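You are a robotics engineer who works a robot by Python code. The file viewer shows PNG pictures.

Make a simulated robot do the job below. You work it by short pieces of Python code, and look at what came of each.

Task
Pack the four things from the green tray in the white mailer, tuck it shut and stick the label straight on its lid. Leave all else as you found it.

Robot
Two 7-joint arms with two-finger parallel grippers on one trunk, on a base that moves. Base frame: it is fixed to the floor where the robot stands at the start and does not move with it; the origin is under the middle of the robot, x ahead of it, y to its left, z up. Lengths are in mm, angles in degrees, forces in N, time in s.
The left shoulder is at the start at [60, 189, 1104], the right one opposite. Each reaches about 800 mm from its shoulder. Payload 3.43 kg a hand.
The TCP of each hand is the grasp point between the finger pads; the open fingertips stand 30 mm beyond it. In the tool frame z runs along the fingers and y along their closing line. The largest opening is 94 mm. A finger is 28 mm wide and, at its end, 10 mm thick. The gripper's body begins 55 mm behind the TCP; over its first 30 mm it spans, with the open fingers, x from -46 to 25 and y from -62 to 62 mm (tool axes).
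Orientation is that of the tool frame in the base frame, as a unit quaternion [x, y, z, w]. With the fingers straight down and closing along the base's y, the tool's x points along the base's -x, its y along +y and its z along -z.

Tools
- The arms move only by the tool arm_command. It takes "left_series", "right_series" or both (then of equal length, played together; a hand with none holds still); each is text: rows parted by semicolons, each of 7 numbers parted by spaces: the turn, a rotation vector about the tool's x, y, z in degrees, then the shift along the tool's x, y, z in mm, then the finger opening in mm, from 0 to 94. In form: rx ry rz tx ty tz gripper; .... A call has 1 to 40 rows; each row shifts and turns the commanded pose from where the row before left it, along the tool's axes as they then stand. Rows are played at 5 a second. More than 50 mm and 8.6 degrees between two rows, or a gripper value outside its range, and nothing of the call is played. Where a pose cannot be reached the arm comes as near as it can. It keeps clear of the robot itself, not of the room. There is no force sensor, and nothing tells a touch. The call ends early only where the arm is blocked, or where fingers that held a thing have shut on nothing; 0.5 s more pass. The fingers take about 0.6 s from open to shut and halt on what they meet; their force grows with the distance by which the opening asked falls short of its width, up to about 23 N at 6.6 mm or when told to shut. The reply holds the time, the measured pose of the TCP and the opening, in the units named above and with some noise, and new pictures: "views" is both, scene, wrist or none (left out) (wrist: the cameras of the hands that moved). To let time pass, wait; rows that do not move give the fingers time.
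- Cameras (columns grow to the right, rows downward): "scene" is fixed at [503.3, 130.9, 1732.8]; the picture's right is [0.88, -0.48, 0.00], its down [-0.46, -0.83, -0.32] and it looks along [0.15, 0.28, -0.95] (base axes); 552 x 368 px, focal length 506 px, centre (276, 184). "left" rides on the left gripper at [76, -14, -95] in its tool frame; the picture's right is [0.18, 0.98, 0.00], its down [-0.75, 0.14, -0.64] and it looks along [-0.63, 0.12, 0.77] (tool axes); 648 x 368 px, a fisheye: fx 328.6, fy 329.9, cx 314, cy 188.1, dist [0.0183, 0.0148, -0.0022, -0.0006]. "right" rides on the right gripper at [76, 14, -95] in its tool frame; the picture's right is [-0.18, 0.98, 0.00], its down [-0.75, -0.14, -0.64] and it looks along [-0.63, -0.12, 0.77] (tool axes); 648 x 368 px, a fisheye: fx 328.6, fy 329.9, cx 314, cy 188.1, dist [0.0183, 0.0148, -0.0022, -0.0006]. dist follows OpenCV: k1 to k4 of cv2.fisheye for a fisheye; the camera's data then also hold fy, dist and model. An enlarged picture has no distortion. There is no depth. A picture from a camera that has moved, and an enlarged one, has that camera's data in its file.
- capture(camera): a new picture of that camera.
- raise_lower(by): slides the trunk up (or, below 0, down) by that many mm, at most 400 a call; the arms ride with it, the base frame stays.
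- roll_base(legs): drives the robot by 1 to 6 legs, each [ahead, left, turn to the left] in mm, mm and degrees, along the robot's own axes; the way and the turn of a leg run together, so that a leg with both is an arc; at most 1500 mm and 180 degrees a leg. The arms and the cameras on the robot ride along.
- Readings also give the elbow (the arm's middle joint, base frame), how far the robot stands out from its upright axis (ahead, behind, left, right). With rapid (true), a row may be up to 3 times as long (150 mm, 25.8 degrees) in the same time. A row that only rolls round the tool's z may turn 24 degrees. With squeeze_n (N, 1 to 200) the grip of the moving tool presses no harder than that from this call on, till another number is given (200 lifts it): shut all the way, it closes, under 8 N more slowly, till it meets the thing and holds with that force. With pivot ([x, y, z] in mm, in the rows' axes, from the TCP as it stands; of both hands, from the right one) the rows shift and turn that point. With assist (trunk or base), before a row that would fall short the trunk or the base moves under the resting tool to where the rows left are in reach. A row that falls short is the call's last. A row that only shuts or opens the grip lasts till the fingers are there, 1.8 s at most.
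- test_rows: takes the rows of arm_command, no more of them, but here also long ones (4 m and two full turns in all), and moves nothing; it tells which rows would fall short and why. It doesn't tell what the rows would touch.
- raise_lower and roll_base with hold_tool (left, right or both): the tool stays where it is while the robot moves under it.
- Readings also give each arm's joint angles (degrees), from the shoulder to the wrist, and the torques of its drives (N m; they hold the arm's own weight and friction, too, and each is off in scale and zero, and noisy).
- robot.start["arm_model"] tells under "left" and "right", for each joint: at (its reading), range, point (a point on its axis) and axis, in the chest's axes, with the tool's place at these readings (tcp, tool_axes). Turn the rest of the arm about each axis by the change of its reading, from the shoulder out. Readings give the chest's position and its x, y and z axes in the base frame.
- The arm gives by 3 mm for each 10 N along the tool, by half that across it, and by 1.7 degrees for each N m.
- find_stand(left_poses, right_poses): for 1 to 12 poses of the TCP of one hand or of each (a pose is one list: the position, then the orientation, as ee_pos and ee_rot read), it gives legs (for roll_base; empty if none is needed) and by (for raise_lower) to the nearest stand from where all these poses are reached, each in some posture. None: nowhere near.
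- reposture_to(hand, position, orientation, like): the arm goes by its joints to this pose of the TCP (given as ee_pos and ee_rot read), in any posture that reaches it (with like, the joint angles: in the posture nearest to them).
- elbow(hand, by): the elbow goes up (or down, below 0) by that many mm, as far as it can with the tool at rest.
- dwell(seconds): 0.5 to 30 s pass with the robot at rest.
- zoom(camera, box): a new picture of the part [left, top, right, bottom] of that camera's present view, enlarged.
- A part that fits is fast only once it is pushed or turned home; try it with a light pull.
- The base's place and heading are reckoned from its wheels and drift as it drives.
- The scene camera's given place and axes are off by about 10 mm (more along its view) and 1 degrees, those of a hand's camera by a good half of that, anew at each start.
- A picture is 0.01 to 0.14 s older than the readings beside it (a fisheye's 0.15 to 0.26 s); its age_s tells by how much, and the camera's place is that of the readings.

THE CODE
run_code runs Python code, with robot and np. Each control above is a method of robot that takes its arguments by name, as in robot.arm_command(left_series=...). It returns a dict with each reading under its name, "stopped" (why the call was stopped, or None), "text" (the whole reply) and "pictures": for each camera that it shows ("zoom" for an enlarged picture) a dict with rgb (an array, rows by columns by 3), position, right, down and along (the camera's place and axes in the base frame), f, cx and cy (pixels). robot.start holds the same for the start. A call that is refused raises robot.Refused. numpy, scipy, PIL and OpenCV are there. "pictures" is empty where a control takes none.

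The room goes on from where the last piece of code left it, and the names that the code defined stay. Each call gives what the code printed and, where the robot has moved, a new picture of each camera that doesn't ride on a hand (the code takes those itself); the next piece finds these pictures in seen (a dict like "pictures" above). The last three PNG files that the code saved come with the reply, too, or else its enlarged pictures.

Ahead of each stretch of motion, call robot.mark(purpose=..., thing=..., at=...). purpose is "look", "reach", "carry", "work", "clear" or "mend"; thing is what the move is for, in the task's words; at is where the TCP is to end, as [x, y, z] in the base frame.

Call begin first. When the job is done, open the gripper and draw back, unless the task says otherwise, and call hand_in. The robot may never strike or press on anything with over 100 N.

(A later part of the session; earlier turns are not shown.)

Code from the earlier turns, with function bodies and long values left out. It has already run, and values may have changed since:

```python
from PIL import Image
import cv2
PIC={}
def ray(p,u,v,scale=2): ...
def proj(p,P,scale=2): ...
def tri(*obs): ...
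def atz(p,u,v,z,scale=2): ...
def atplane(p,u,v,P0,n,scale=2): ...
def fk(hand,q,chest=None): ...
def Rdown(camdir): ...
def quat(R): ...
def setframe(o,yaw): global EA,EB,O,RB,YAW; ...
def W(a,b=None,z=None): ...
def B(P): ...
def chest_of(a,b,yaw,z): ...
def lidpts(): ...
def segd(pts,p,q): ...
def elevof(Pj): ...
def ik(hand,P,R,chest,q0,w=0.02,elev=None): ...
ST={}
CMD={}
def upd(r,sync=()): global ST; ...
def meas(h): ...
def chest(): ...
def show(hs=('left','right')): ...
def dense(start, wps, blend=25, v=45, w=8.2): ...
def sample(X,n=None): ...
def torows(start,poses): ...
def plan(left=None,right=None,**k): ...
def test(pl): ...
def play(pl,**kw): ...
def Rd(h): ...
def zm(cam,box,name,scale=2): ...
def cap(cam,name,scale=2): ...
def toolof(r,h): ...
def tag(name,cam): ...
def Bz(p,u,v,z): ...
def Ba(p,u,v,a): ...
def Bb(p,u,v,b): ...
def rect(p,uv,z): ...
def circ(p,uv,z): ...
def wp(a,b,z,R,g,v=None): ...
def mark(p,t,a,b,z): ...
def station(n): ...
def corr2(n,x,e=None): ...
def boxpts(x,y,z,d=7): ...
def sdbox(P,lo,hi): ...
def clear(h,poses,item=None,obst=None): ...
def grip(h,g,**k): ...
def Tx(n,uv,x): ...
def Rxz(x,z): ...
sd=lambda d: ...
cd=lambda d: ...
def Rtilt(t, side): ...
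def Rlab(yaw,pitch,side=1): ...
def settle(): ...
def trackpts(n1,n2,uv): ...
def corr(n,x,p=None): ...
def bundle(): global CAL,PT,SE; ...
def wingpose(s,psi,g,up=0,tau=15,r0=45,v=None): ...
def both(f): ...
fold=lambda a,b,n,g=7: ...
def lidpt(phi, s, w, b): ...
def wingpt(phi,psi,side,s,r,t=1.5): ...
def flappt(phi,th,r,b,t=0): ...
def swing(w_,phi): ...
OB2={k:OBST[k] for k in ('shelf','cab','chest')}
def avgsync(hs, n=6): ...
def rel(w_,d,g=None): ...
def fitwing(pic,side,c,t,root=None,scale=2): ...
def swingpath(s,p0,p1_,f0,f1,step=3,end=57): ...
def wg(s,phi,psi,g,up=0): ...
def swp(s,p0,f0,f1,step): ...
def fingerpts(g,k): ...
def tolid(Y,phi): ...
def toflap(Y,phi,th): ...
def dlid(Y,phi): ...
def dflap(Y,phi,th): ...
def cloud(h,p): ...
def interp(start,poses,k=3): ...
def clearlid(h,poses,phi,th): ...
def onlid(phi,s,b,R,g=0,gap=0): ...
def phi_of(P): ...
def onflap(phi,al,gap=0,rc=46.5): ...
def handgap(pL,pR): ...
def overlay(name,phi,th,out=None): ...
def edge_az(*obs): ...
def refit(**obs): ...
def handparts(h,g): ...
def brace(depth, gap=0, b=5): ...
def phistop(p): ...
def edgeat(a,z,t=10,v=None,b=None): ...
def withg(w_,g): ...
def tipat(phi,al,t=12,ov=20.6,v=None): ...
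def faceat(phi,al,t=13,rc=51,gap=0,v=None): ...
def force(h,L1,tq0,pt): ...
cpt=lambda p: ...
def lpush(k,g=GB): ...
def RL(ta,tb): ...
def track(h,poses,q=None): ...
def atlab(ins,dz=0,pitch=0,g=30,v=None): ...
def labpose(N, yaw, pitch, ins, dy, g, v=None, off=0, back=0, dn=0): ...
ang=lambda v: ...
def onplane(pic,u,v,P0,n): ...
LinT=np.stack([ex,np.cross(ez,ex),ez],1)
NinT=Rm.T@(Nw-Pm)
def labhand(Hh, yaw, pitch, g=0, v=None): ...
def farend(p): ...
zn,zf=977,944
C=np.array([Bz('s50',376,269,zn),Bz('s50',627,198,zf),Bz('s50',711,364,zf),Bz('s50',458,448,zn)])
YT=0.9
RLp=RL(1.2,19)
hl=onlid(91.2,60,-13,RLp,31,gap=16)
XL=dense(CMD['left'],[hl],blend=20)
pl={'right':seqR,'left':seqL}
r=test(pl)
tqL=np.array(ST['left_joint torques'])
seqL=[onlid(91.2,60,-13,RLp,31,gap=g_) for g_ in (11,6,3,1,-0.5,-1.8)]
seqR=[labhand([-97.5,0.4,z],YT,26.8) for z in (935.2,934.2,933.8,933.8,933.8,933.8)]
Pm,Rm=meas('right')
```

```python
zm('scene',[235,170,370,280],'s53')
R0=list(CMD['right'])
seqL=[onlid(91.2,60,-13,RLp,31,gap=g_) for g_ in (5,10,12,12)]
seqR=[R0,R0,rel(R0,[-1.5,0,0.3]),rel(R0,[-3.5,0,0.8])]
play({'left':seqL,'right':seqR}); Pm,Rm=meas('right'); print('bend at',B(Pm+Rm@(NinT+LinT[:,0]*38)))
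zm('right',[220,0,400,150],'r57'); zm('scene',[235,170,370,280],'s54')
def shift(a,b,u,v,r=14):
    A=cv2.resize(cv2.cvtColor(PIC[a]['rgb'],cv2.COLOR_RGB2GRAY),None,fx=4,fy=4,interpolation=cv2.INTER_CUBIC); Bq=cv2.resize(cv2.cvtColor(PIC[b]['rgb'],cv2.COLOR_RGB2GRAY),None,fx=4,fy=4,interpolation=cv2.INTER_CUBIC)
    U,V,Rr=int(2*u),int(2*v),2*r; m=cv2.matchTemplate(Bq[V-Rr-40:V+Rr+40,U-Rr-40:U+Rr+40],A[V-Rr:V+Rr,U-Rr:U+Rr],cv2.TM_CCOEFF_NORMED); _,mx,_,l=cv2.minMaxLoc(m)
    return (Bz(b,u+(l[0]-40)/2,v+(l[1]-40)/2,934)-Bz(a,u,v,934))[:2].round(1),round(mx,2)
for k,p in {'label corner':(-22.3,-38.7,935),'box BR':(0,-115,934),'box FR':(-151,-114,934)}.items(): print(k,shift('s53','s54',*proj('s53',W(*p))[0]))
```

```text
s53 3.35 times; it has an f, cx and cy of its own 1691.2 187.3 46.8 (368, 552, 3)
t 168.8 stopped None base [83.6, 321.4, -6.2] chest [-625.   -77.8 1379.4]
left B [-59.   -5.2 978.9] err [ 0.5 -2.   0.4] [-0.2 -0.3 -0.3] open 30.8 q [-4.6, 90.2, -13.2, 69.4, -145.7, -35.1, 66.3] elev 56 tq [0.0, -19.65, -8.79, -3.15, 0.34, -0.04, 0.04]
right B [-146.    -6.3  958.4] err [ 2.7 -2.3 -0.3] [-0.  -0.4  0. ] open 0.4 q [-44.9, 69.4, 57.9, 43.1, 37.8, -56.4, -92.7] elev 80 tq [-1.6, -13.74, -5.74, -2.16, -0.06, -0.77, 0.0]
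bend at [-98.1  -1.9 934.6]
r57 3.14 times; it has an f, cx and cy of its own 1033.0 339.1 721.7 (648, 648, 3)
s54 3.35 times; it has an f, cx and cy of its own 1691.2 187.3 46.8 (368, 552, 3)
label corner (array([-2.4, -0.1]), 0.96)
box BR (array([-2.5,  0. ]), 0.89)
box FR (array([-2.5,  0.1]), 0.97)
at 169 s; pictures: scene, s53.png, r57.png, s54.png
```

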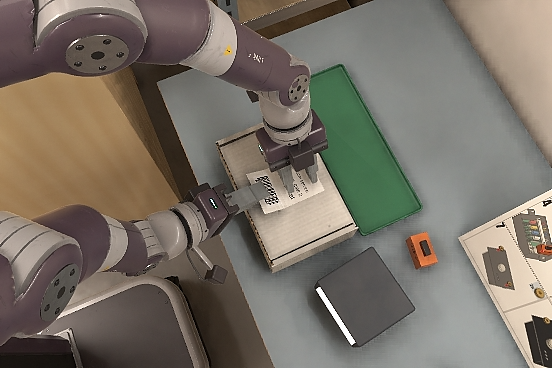

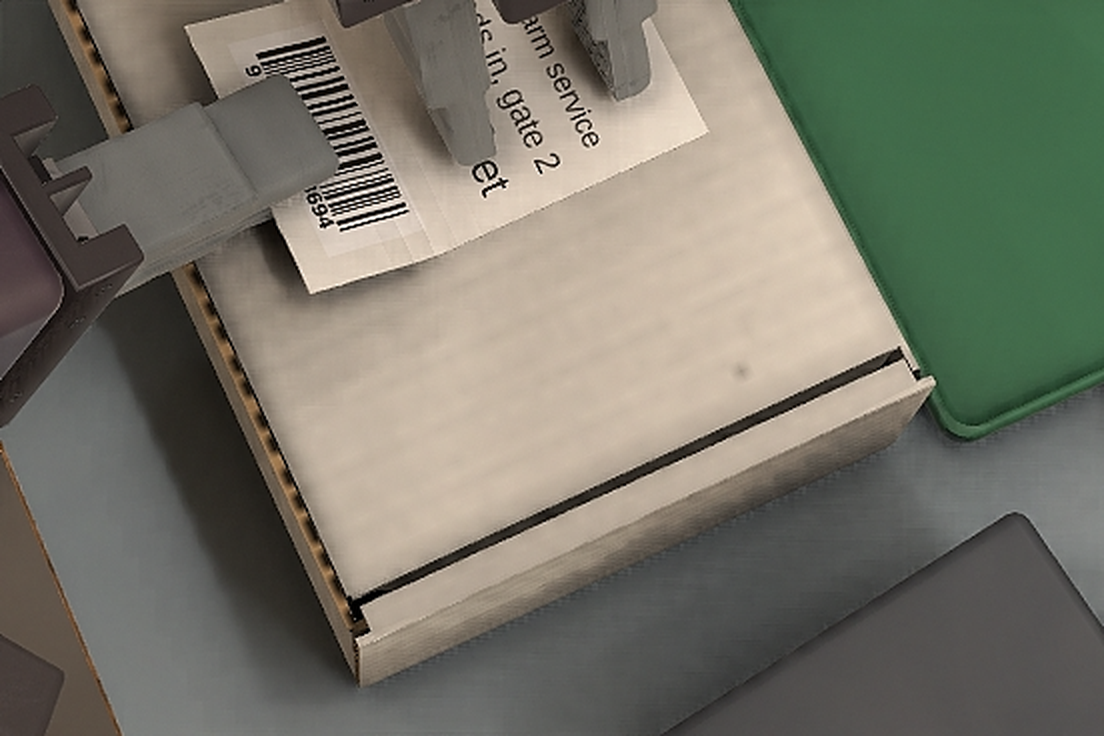

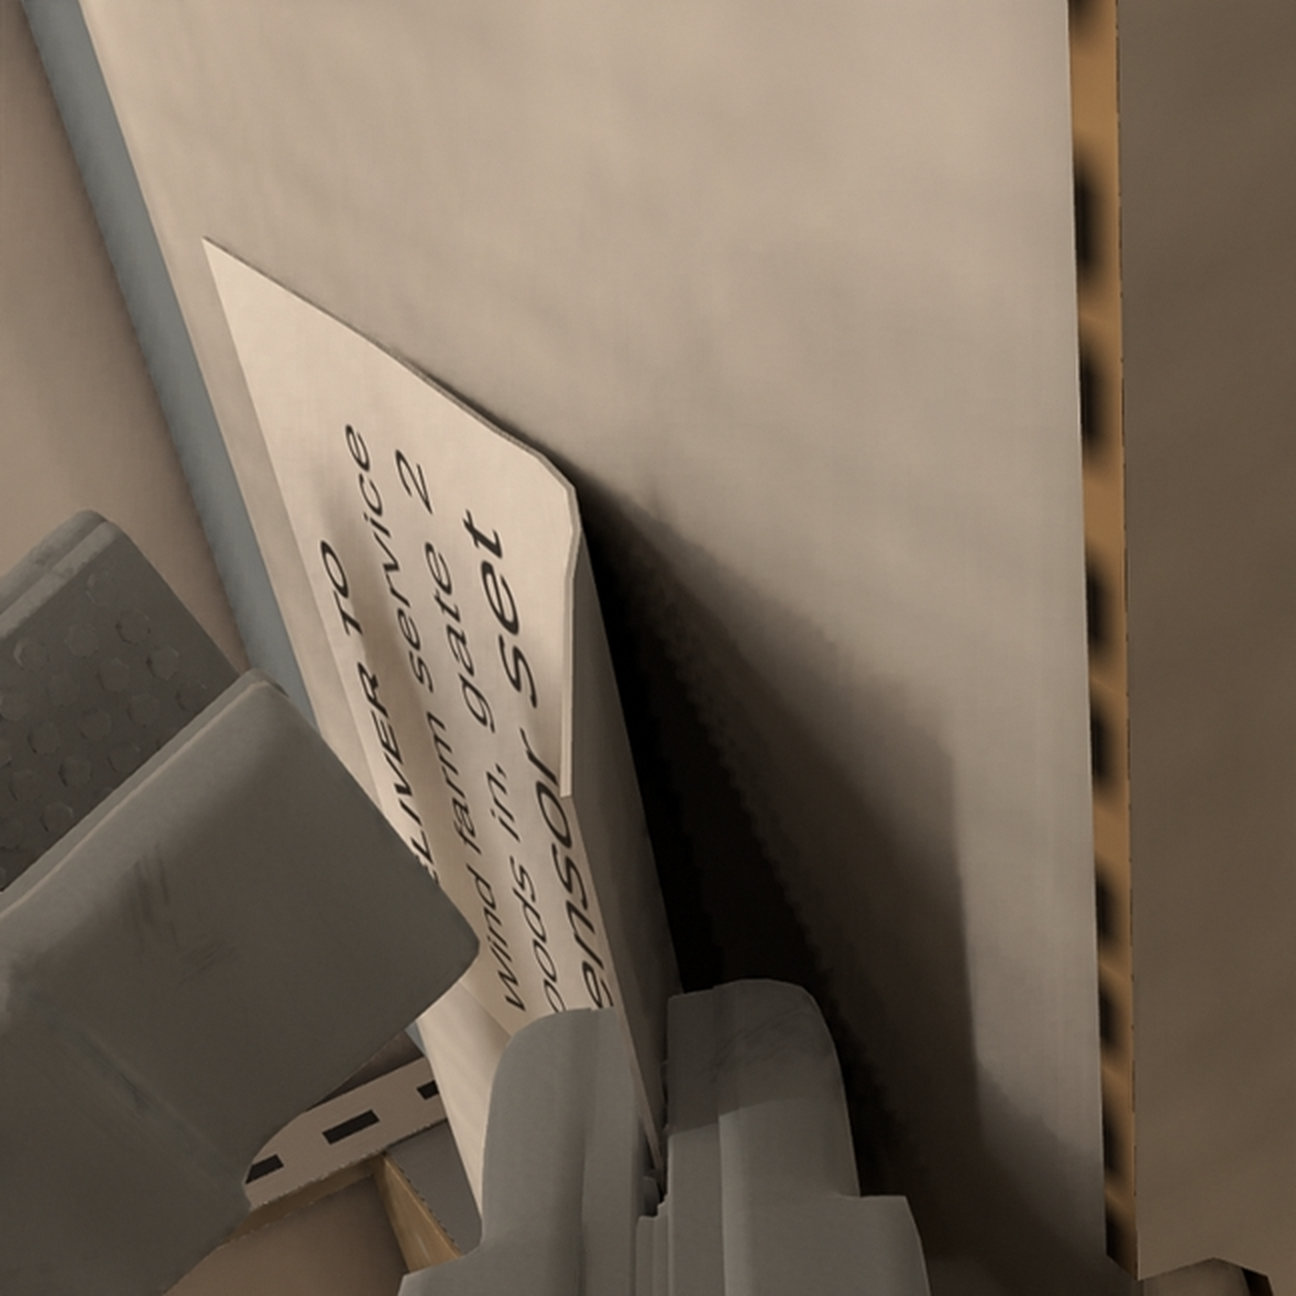

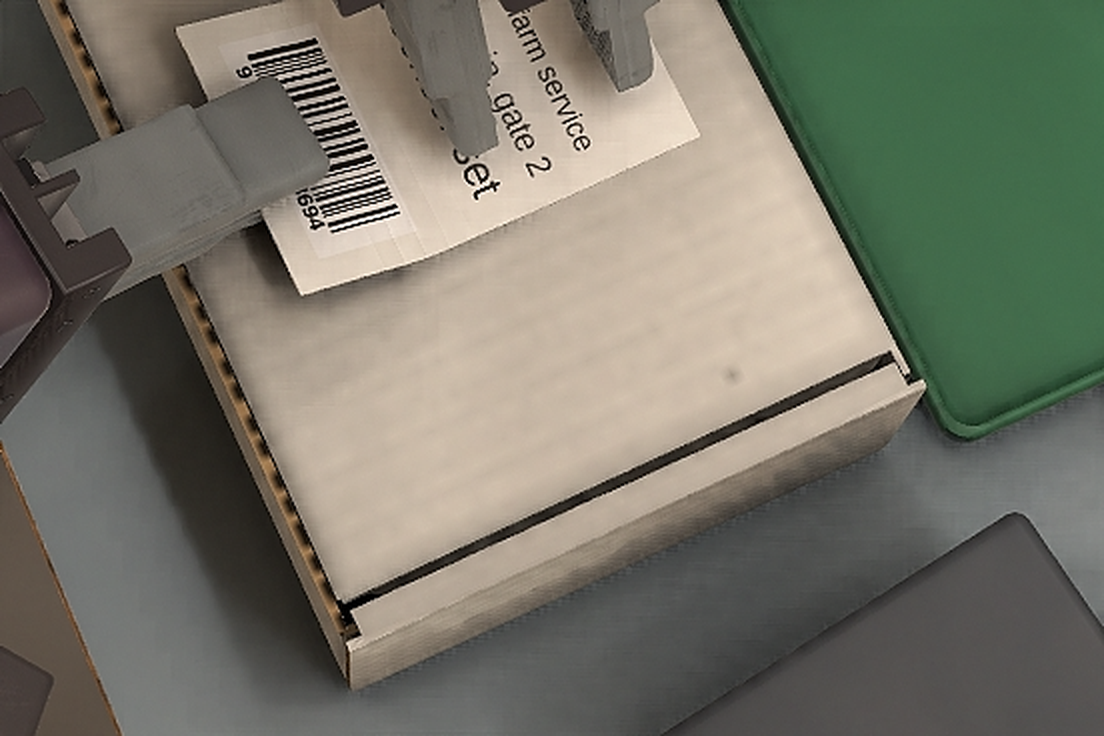

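```python
R0=list(CMD['right']); zt=R0[1][:,2]
seqR=[[R0[0]-zt*d+[0,0,u],R0[1],g_] for d,u,g_ in ((8,0,7),(20,0,7),(33,2,12),(42,4,18))]
def press(a,gap,ta=1.4,g=31,b=-13):
    R=RL(ta,19); base=onlid(91.2,1.5-a,b,RLp,g,gap); c=base[0]+RLp@np.array([13,0,30.]); return [c-R@np.array([13,0,30.]),R,g]
seqL=[press(-66,15),press(-80,18),press(-94,17),press(-100,12),press(-100,7),press(-100,3),press(-100,0.5,2.0),press(-100,-1.5,2.6),press(-100,-2.6,2.6)]
mark('clear','label',*B(seqR[-1][0]))
grip('right',7)
r=test({'right':seqR}); play({'right':seqR})
print([float(handgap(p,CMD['right'])) for p in seqL]); test({'left':seqL})
cap('left','l58'); zm('right',[220,0,400,150],'r58')
```

```text
t 169.4 stopped None base [83.5, 321.4, -6.1] chest [-624.5  -77.6 1377.1]
right B [-147.9   -7.1  958. ] err [ 0.9 -3.  -0.7] [-0.  -0.4  0. ] open 6.7 q [-44.9, 69.5, 58.0, 43.2, 37.8, -56.5, -92.8] elev 81 tq [-1.98, -14.49, -6.44, -2.84, -0.19, -0.82, 0.07]
4 rows: every row is in reach
t 170.7 stopped None base [83.5, 321.4, -6.1] chest [-624.5  -77.6 1377.1]
right B [-185.5  -11.3  980.7] err [ 0.3 -1.  -0.8] [-0.2 -0.1 -0.2] open 17.6 q [-49.2, 59.8, 64.6, 51.2, 40.7, -60.4, -89.5] elev 86 tq [-1.1, -13.6, -6.16, -2.32, 0.06, -1.13, 0.03]
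[54.8, 40.9, 26.9, 21.0, 21.1, 21.3, 20.8, 20.5, 20.4]
9 rows: every row is in reach
r58 3.14 times; it has an f, cx and cy of its own 1033.0 339.1 721.7 (648, 648, 3)
at 171 s; pictures: scene, l58.png, r58.png
```

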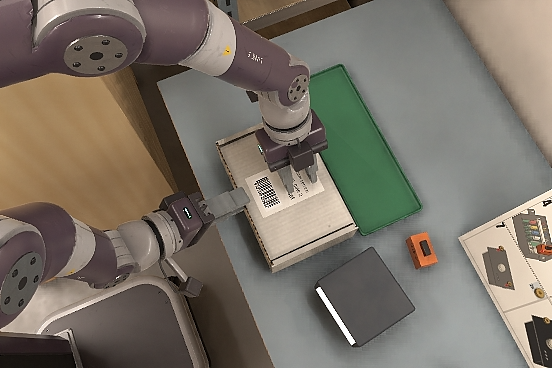

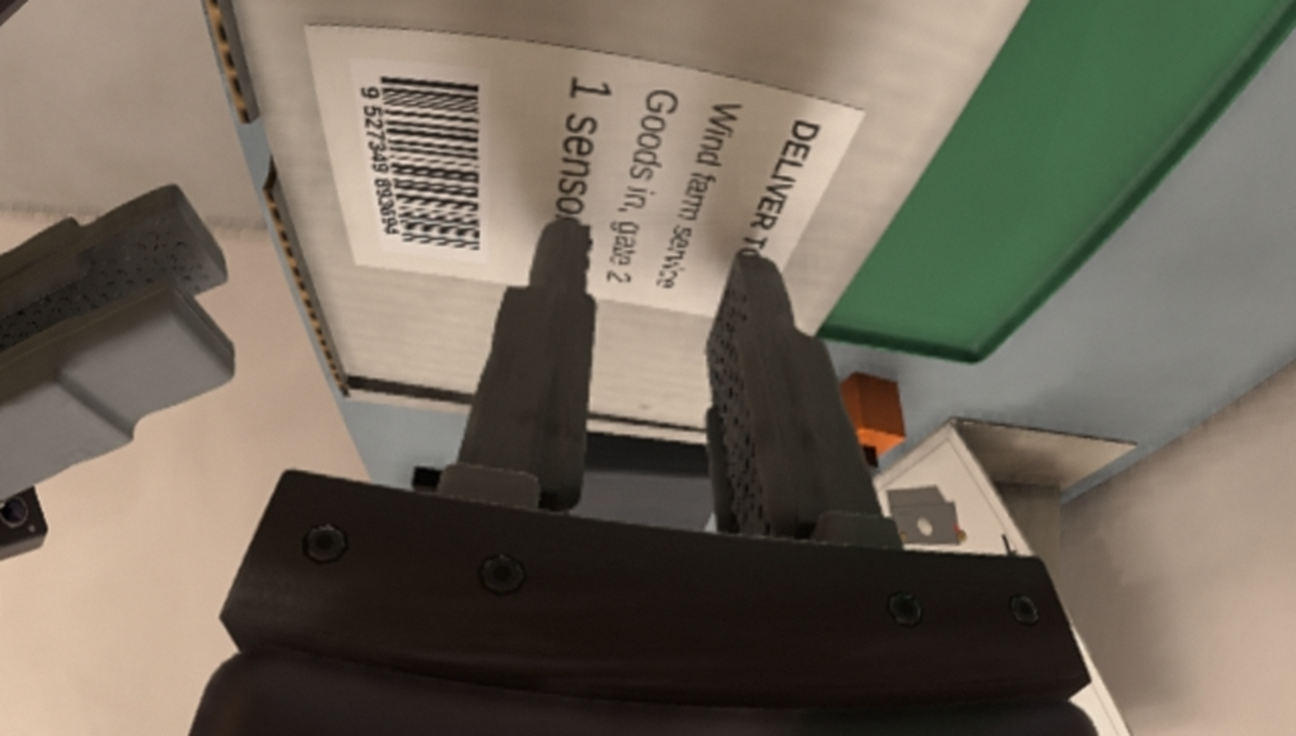

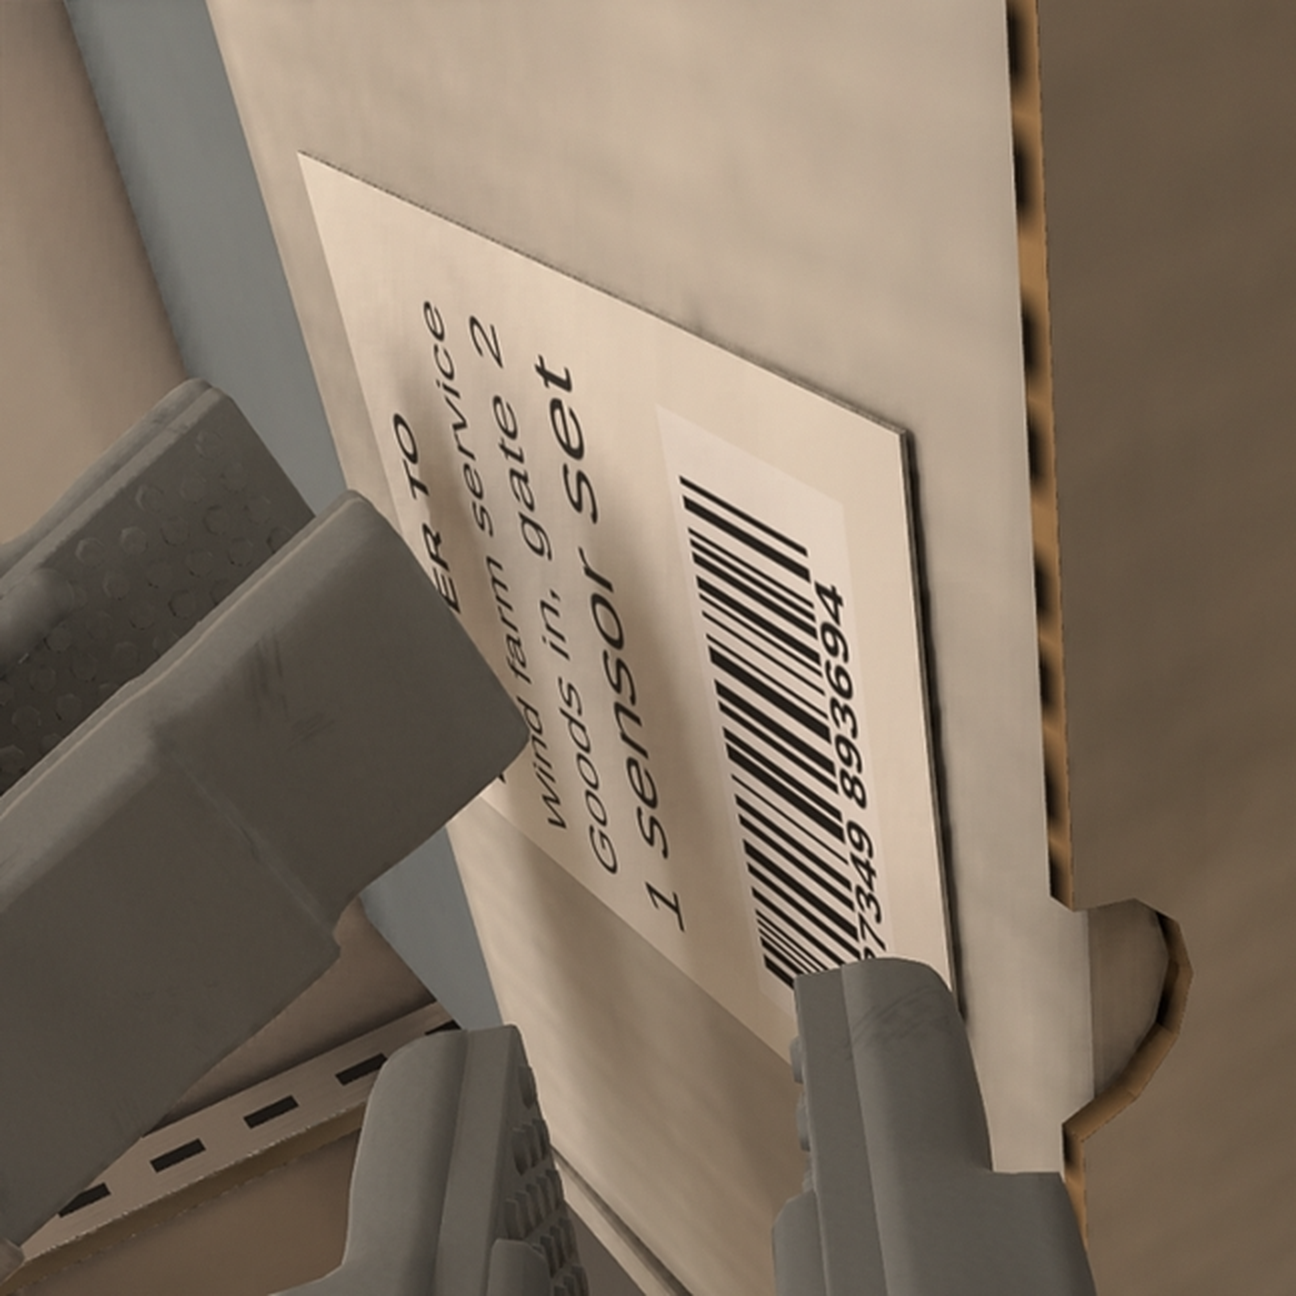

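```python
seqL=[press(-66,12.5),press(-82,13),press(-96,11),press(-100,7),press(-100,3.5,2.0),press(-100,0.5,2.6),press(-100,-1.8,2.8),press(-100,-2.8,2.8),press(-100,-2.8,2.8),press(-100,-3.2,1.4),press(-100,-2.8,0.2),press(-100,-2.8,0.2)]
Rf=Rxz([sd(20),-cd(20),0],[cd(20)*cd(30),sd(20)*cd(30),-sd(30)])
seqR=sample(dense(CMD['right'],[wp(-215,-190,1030,Rf,90)],blend=20),len(seqL))
pl={'left':seqL,'right':seqR}; r=test(pl); print([float(handgap(a,b)) for a,b in zip(seqL,seqR)]); clear('right',seqR,obst=OB2)
if 'every row' in r['text']:
    mark('work','label',*B(seqL[-1][0])); tqL=np.array(ST['left_joint torques'])
    play(pl); print(force('left',ST,tqL,[13,0,30]))
    cap('left','l59'); cap('right','r59')
```

```text
12 rows: every row is in reach
[55.4, 42.3, 36.0, 43.2, 54.4, 69.3, 81.0, 95.0, 110.4, 127.4, 139.3, 143.3]
clear {'shelf': (np.float64(290.2), 'blk', 0), 'cab': (np.float64(268.1), 'blk', 0), 'chest': (np.float64(19.0), 'wrist', 11), 'wallL': (np.float64(107.8), 'f+', 0), 'wallR': (np.float64(43.2), 'f+', 5), 'front': (np.float64(24.6), 'f+', 0), 'table': (np.float64(92.7), 'f+', 1), 'disp': (np.float64(97.8), 'f+', 6), 'label': (np.float64(87.2), 'f+', 9), 'tray': (np.float64(195.4), 'f+', 0), 'back': (np.float64(158.0), 'f-', 0), 'rack': (np.float64(196.9), 'f+', 11), 'boards': (np.float64(170.4), 'cam', 11), 'lid': (np.float64(23.9), 'f+', 0)}
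t 174.2 stopped None base [83.5, 321.4, -6.2] chest [-626.5  -78.  1378.6]
left B [-98.2  -4.3 966.5] err [ 1.8 -1.1  3.7] [ 0.2 -0.6 -0.2] open 30.7 q [-5.0, 85.9, -9.4, 79.2, -137.4, -28.3, 56.9] elev 66 tq [-0.41, -15.13, -6.36, -2.29, 0.23, 0.18, 0.05]
right B [-216.8 -190.6 1029.9] err [-1.8 -0.6 -0.1] [-0.2 -0.2 -0.5] open 88.8 q [-6.6, 35.5, 82.2, 75.8, -12.3, -73.3, -93.5] elev 103 tq [-1.48, -10.47, -5.0, -0.71, 0.03, -1.08, 0.07]
(array([ 0.6, -1.5, -9.2]), array([-0.29, -0.01,  0.02, -0.04, -0.03, -0.  ,  0.01]), array([-100.9,   -1.5,  935. ]))
at 174 s; pictures: scene, l59.png, r59.png
```

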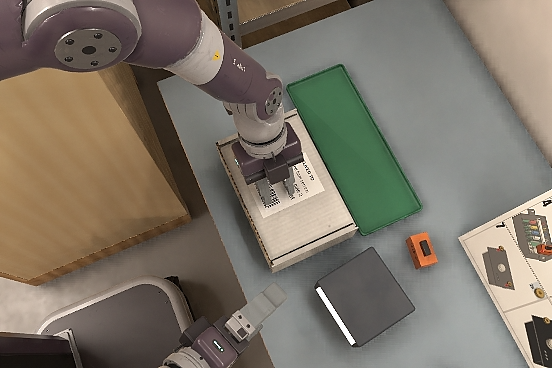

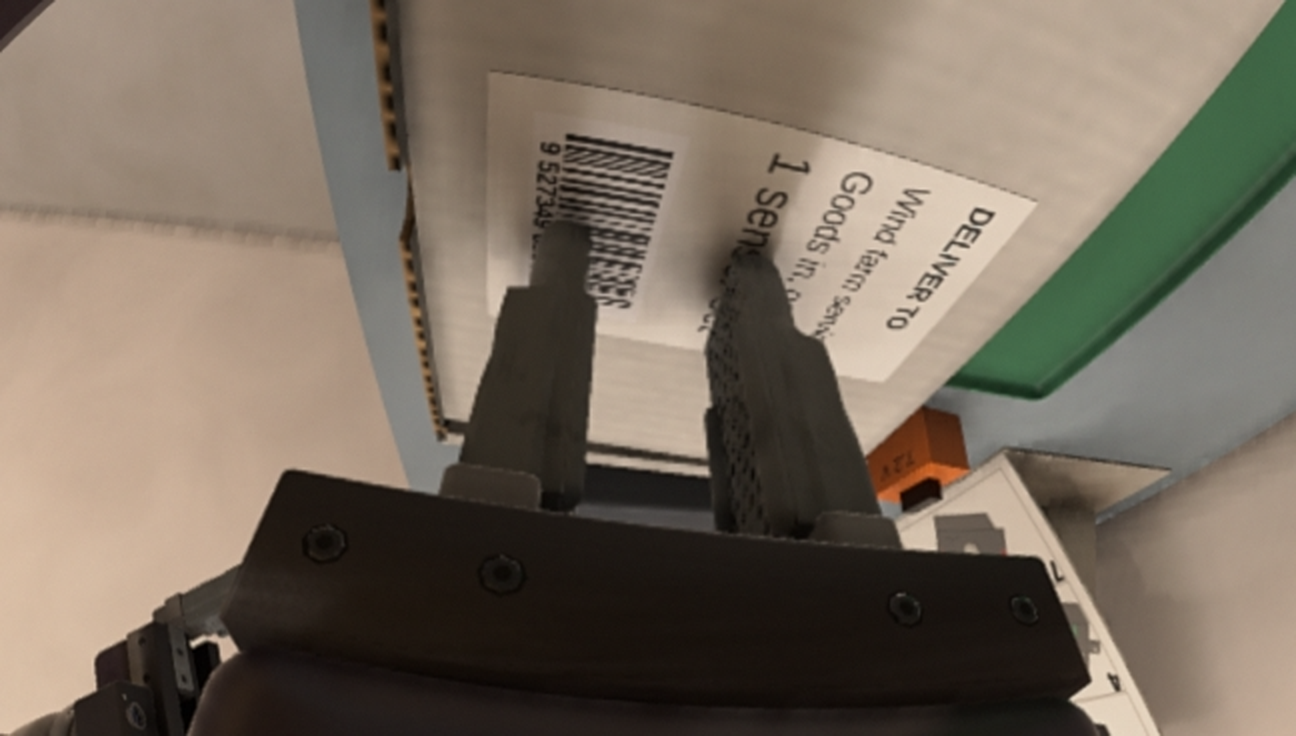

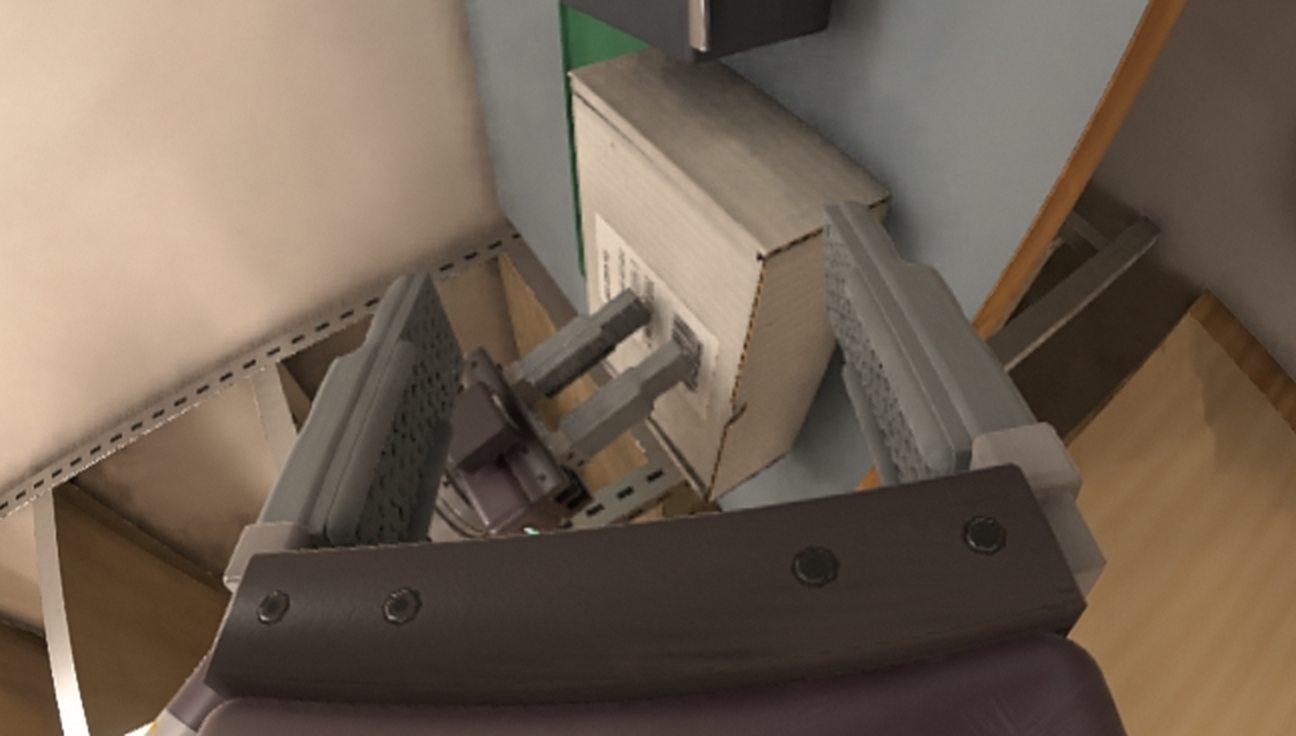

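```python
seqL=[press(-99,7,0.8),press(-92,13,1.4,50),press(-84,13,1.4,75),press(-81,11,1.4,84),press(-81,7,1.4,84),press(-81,3,1.4,84),press(-81,-0.5,1.3,84),press(-81,-3.2,1.1,84),press(-81,-4,1.0,84)]
pl={'left':seqL}; r=test(pl)
if 'every row' in r['text']:
    mark('work','label',*B(seqL[-1][0]))
    play(pl); print(force('left',ST,tqL,[13,0,30]))
    cap('left','l60'); zm('right',[270,90,390,220],'r60')
```

```text
9 rows: every row is in reach
t 176.2 stopped None base [83.5, 321.4, -6.2] chest [-627.8  -80.4 1378. ]
left B [-81.2  -5.  968.4] err [ 0.3 -1.8  6.4] [-0.  -0.7 -0.1] open 83.1 q [-4.8, 88.4, -10.4, 73.6, -141.1, -30.9, 61.1] elev 62 tq [0.47, -14.36, -5.88, -2.02, 0.02, 0.5, 0.19]
(array([  1.2,   0.3, -10.7]), array([-0.3 , -0.03,  0.05, -0.05, -0.03, -0.01, -0.13]), array([-82. ,  -4.4, 934.7]))
r60 4.81 times; it has an f, cx and cy of its own 1580.0 242.0 491.8 (648, 648, 3)
at 176 s; pictures: scene, l60.png, r60.png
```

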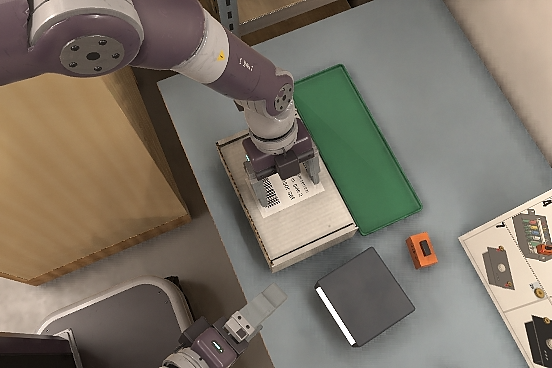

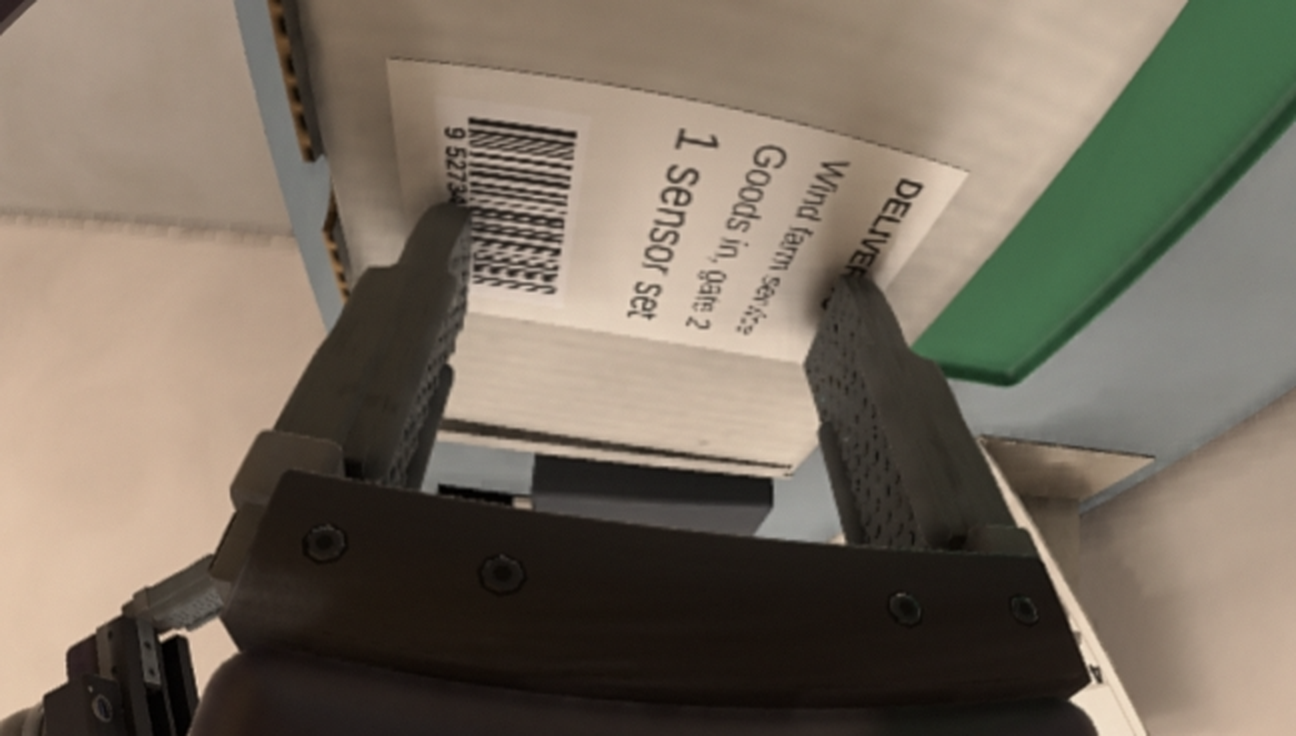

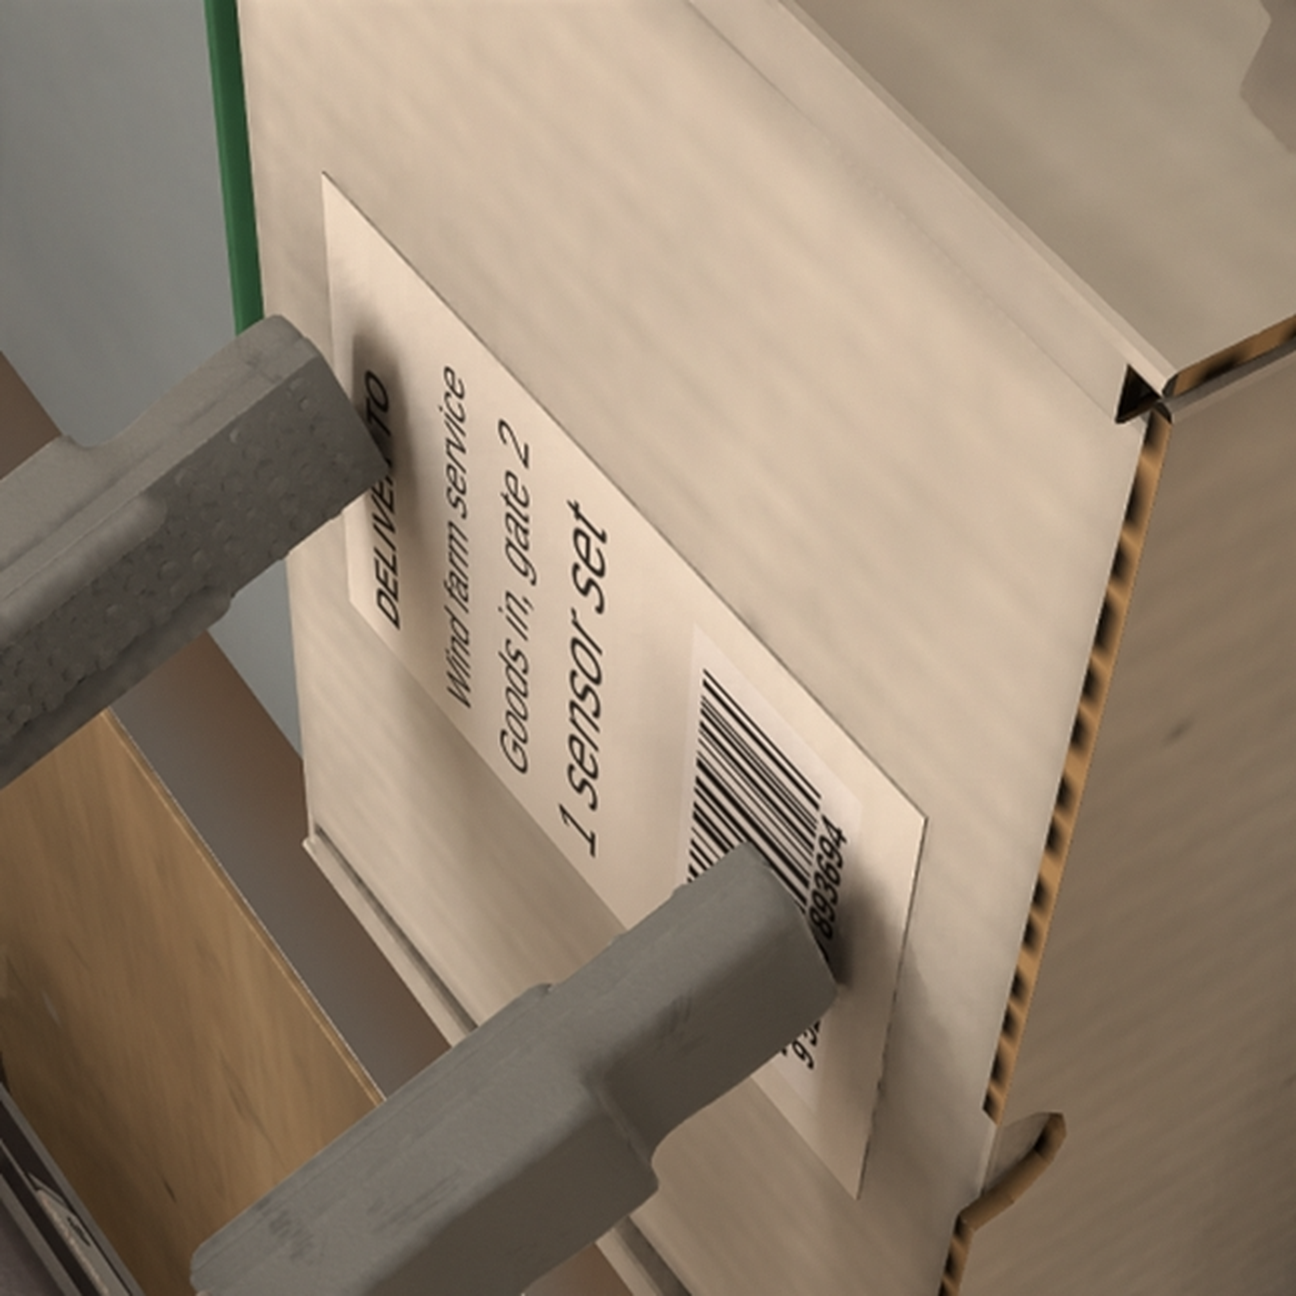

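```python
wl=[rel(CMD['left'],[0,0,40])+[22],wp(-75,100,1105,RL(10,19),94,40)]
pl=plan(left=wl,blend=18); r=test(pl); clear('left',pl['left'],obst=OB2); q=track('left',pl['left'][-1:])
if 'every row' in r['text']:
    mark('clear','label',-75,100,1105)
    play(pl); upd(robot.dwell(seconds=2.0))
    zm('scene',[170,105,410,275],'s55'); zm('right',[270,90,390,220],'r61'); cap('left','l61')
```

```text
7 rows: every row is in reach
clear {'shelf': (np.float64(77.8), 'cam', 6), 'cab': (np.float64(164.6), 'wrist', 6), 'chest': (np.float64(291.4), 'wrist', 6), 'wallL': (np.float64(77.6), 'cam', 0), 'wallR': (np.float64(85.0), 'f-', 0), 'front': (np.float64(17.9), 'f-', 0), 'table': (np.float64(71.9), 'f-', 0), 'disp': (np.float64(131.1), 'f+', 0), 'label': (np.float64(166.9), 'f-', 0), 'tray': (np.float64(77.5), 'f+', 0), 'back': (np.float64(29.3), 'f+', 0), 'rack': (np.float64(350.2), 'f-', 0), 'boards': (np.float64(359.1), 'f-', 0), 'lid': (np.float64(-4.1), 'f-', 0)}
[ -75.  100. 1105.] [   8.   65.  -11.   95. -138.  -30.   44.] 0.0 elbow [-276.  144. 1511.]
t 178.0 stopped None base [83.5, 321.4, -6.2] chest [-625.2  -78.5 1379.1]
left B [ -74.9   98.5 1105.1] err [ 0.1 -1.5  0.1] [-0.2 -0.2 -0.2] open 93.7 q [7.9, 63.2, -8.5, 95.4, -135.8, -29.5, 42.1] elev 60 tq [-0.43, -17.17, -8.54, -3.39, 0.2, -0.16, 0.09]
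s55 2.16 times; it has an f, cx and cy of its own 1094.3 245.7 171.0 (368, 552, 3)
r61 4.81 times; it has an f, cx and cy of its own 1580.0 242.0 491.8 (648, 648, 3)
at 180 s; pictures: scene, s55.png, r61.png, l61.png
```

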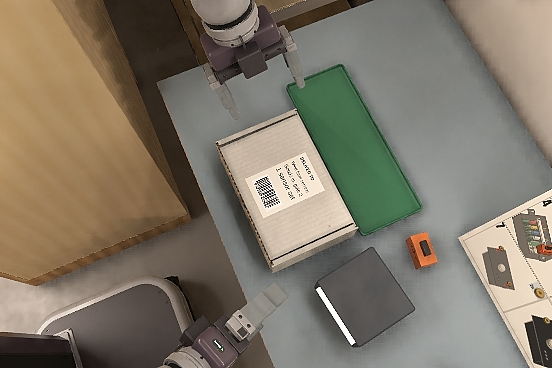

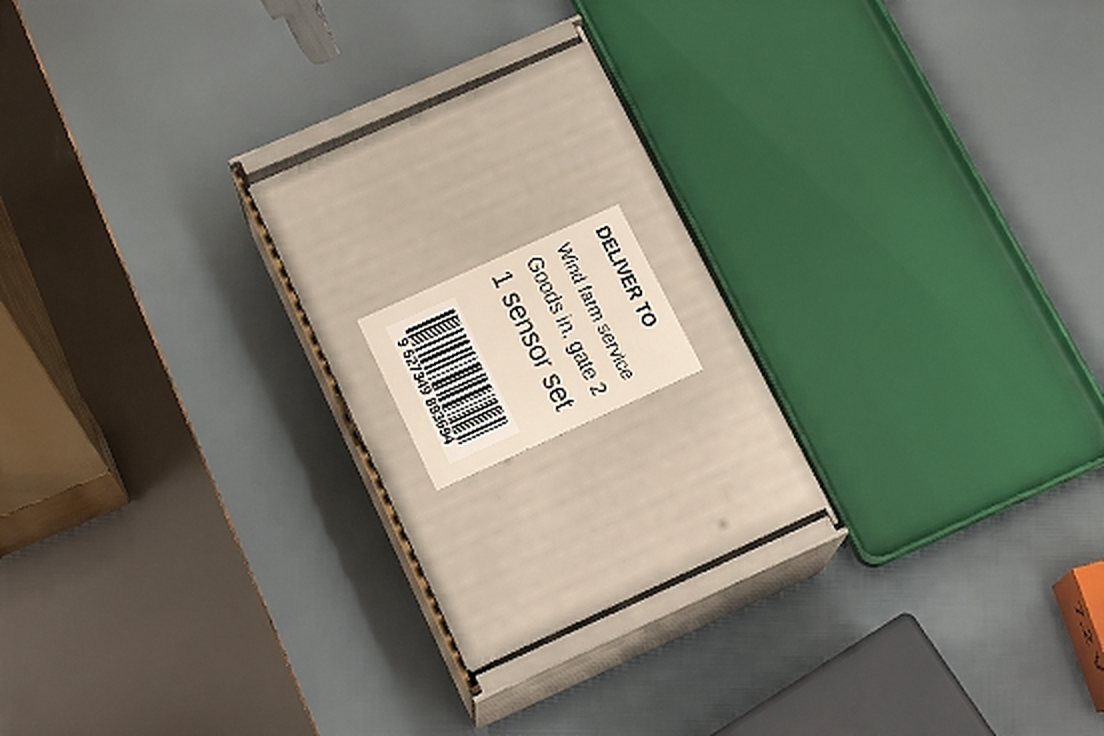

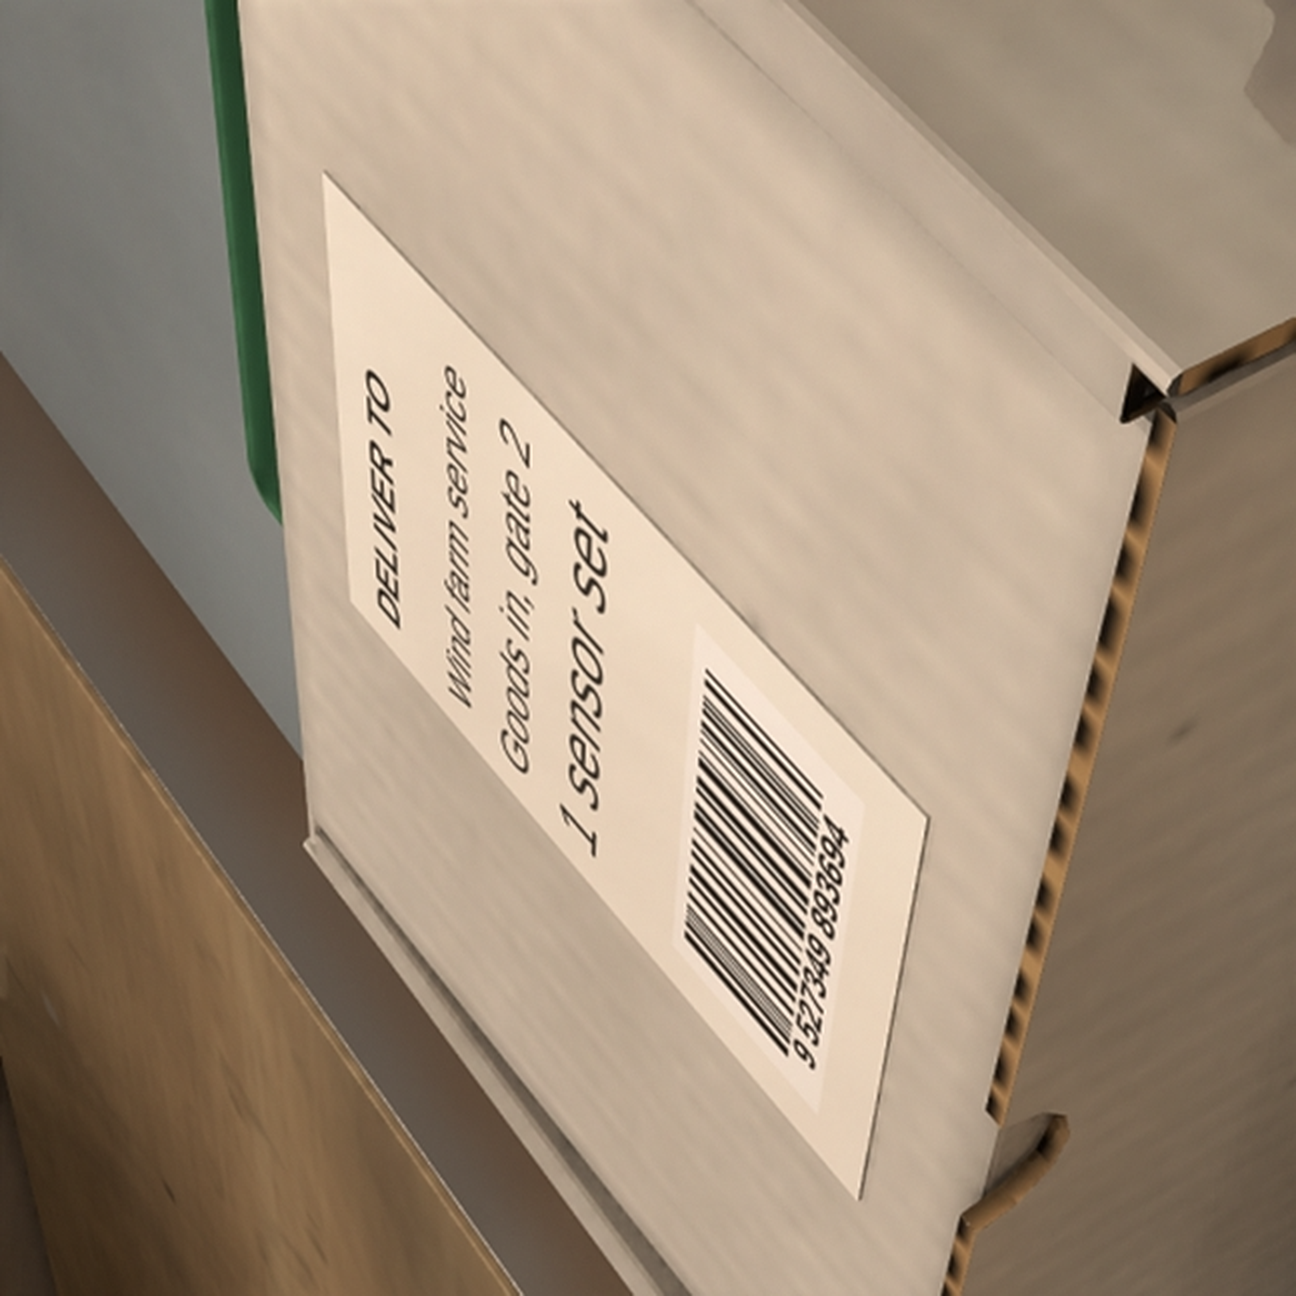

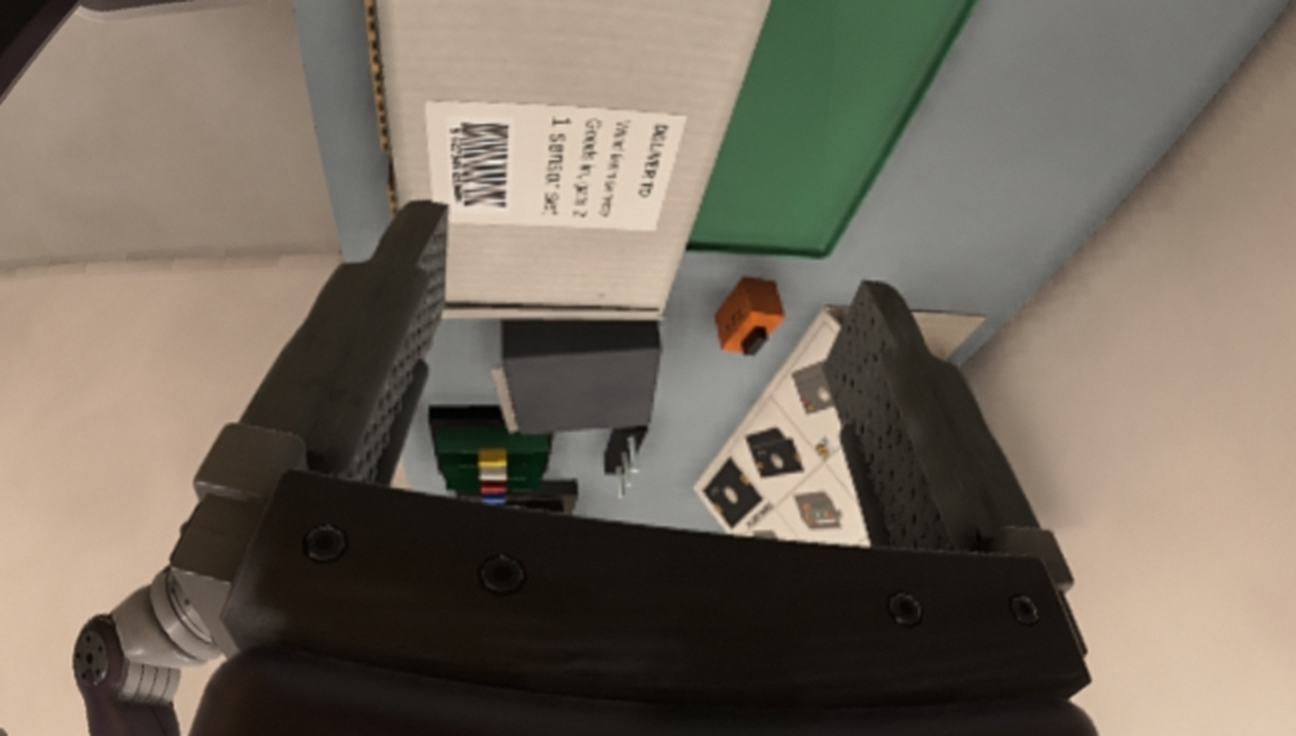

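```python
Ld=np.array([Bz('s55',251,186,932),Bz('s55',584,41,935),Bz('s55',823,508,935),Bz('s55',471,671,932)])
C=np.array([Bz('s55',358,321,933),Bz('s55',619,204,935),Bz('s55',702,370,935),Bz('s55',436,490,933)])
for n,X in (('lid',Ld),('label',C)): print(n,X.mean(0).round(1),np.round([ang(X[1]-X[0]),ang(X[2]-X[3]),ang(X[0]-X[3])-90,ang(X[1]-X[2])-90],2))
p=cap('scene','s56'); a=robot.start['pictures']['scene']['rgb']
Image.fromarray(cv2.resize(np.hstack([a,PIC['s56']['rgb']]),None,fx=1.5,fy=1.5,interpolation=cv2.INTER_CUBIC)).save('before_after.png'); show()
```

```text
lid [-80.2  -1.  933.5] [1.2  0.9  0.54 0.35]
label [-80.9  -2.  934. ] [1.31 0.86 0.61 0.08]
t 180.0 stopped None base [83.5, 321.4, -6.1] chest [-625.1  -78.7 1379.1]
left B [ -74.9   98.  1105. ] err [ 0.1 -2.   0. ] [-0.2 -0.2 -0.2] open 93.7 q [7.8, 63.2, -8.5, 95.4, -136.0, -29.5, 42.2] elev 60 tq [-0.09, -17.52, -8.3, -3.18, 0.26, -0.09, 0.07]
right B [-214.6 -191.4 1029.8] err [ 0.4 -1.4 -0.2] [-0.2 -0.2 -0.5] open 88.8 q [-6.5, 35.3, 82.3, 76.0, -12.4, -73.4, -93.6] elev 104 tq [-1.06, -10.52, -4.96, -0.47, -0.03, -1.05, 0.05]
at 180 s; pictures: s56.png, before_after.png
```

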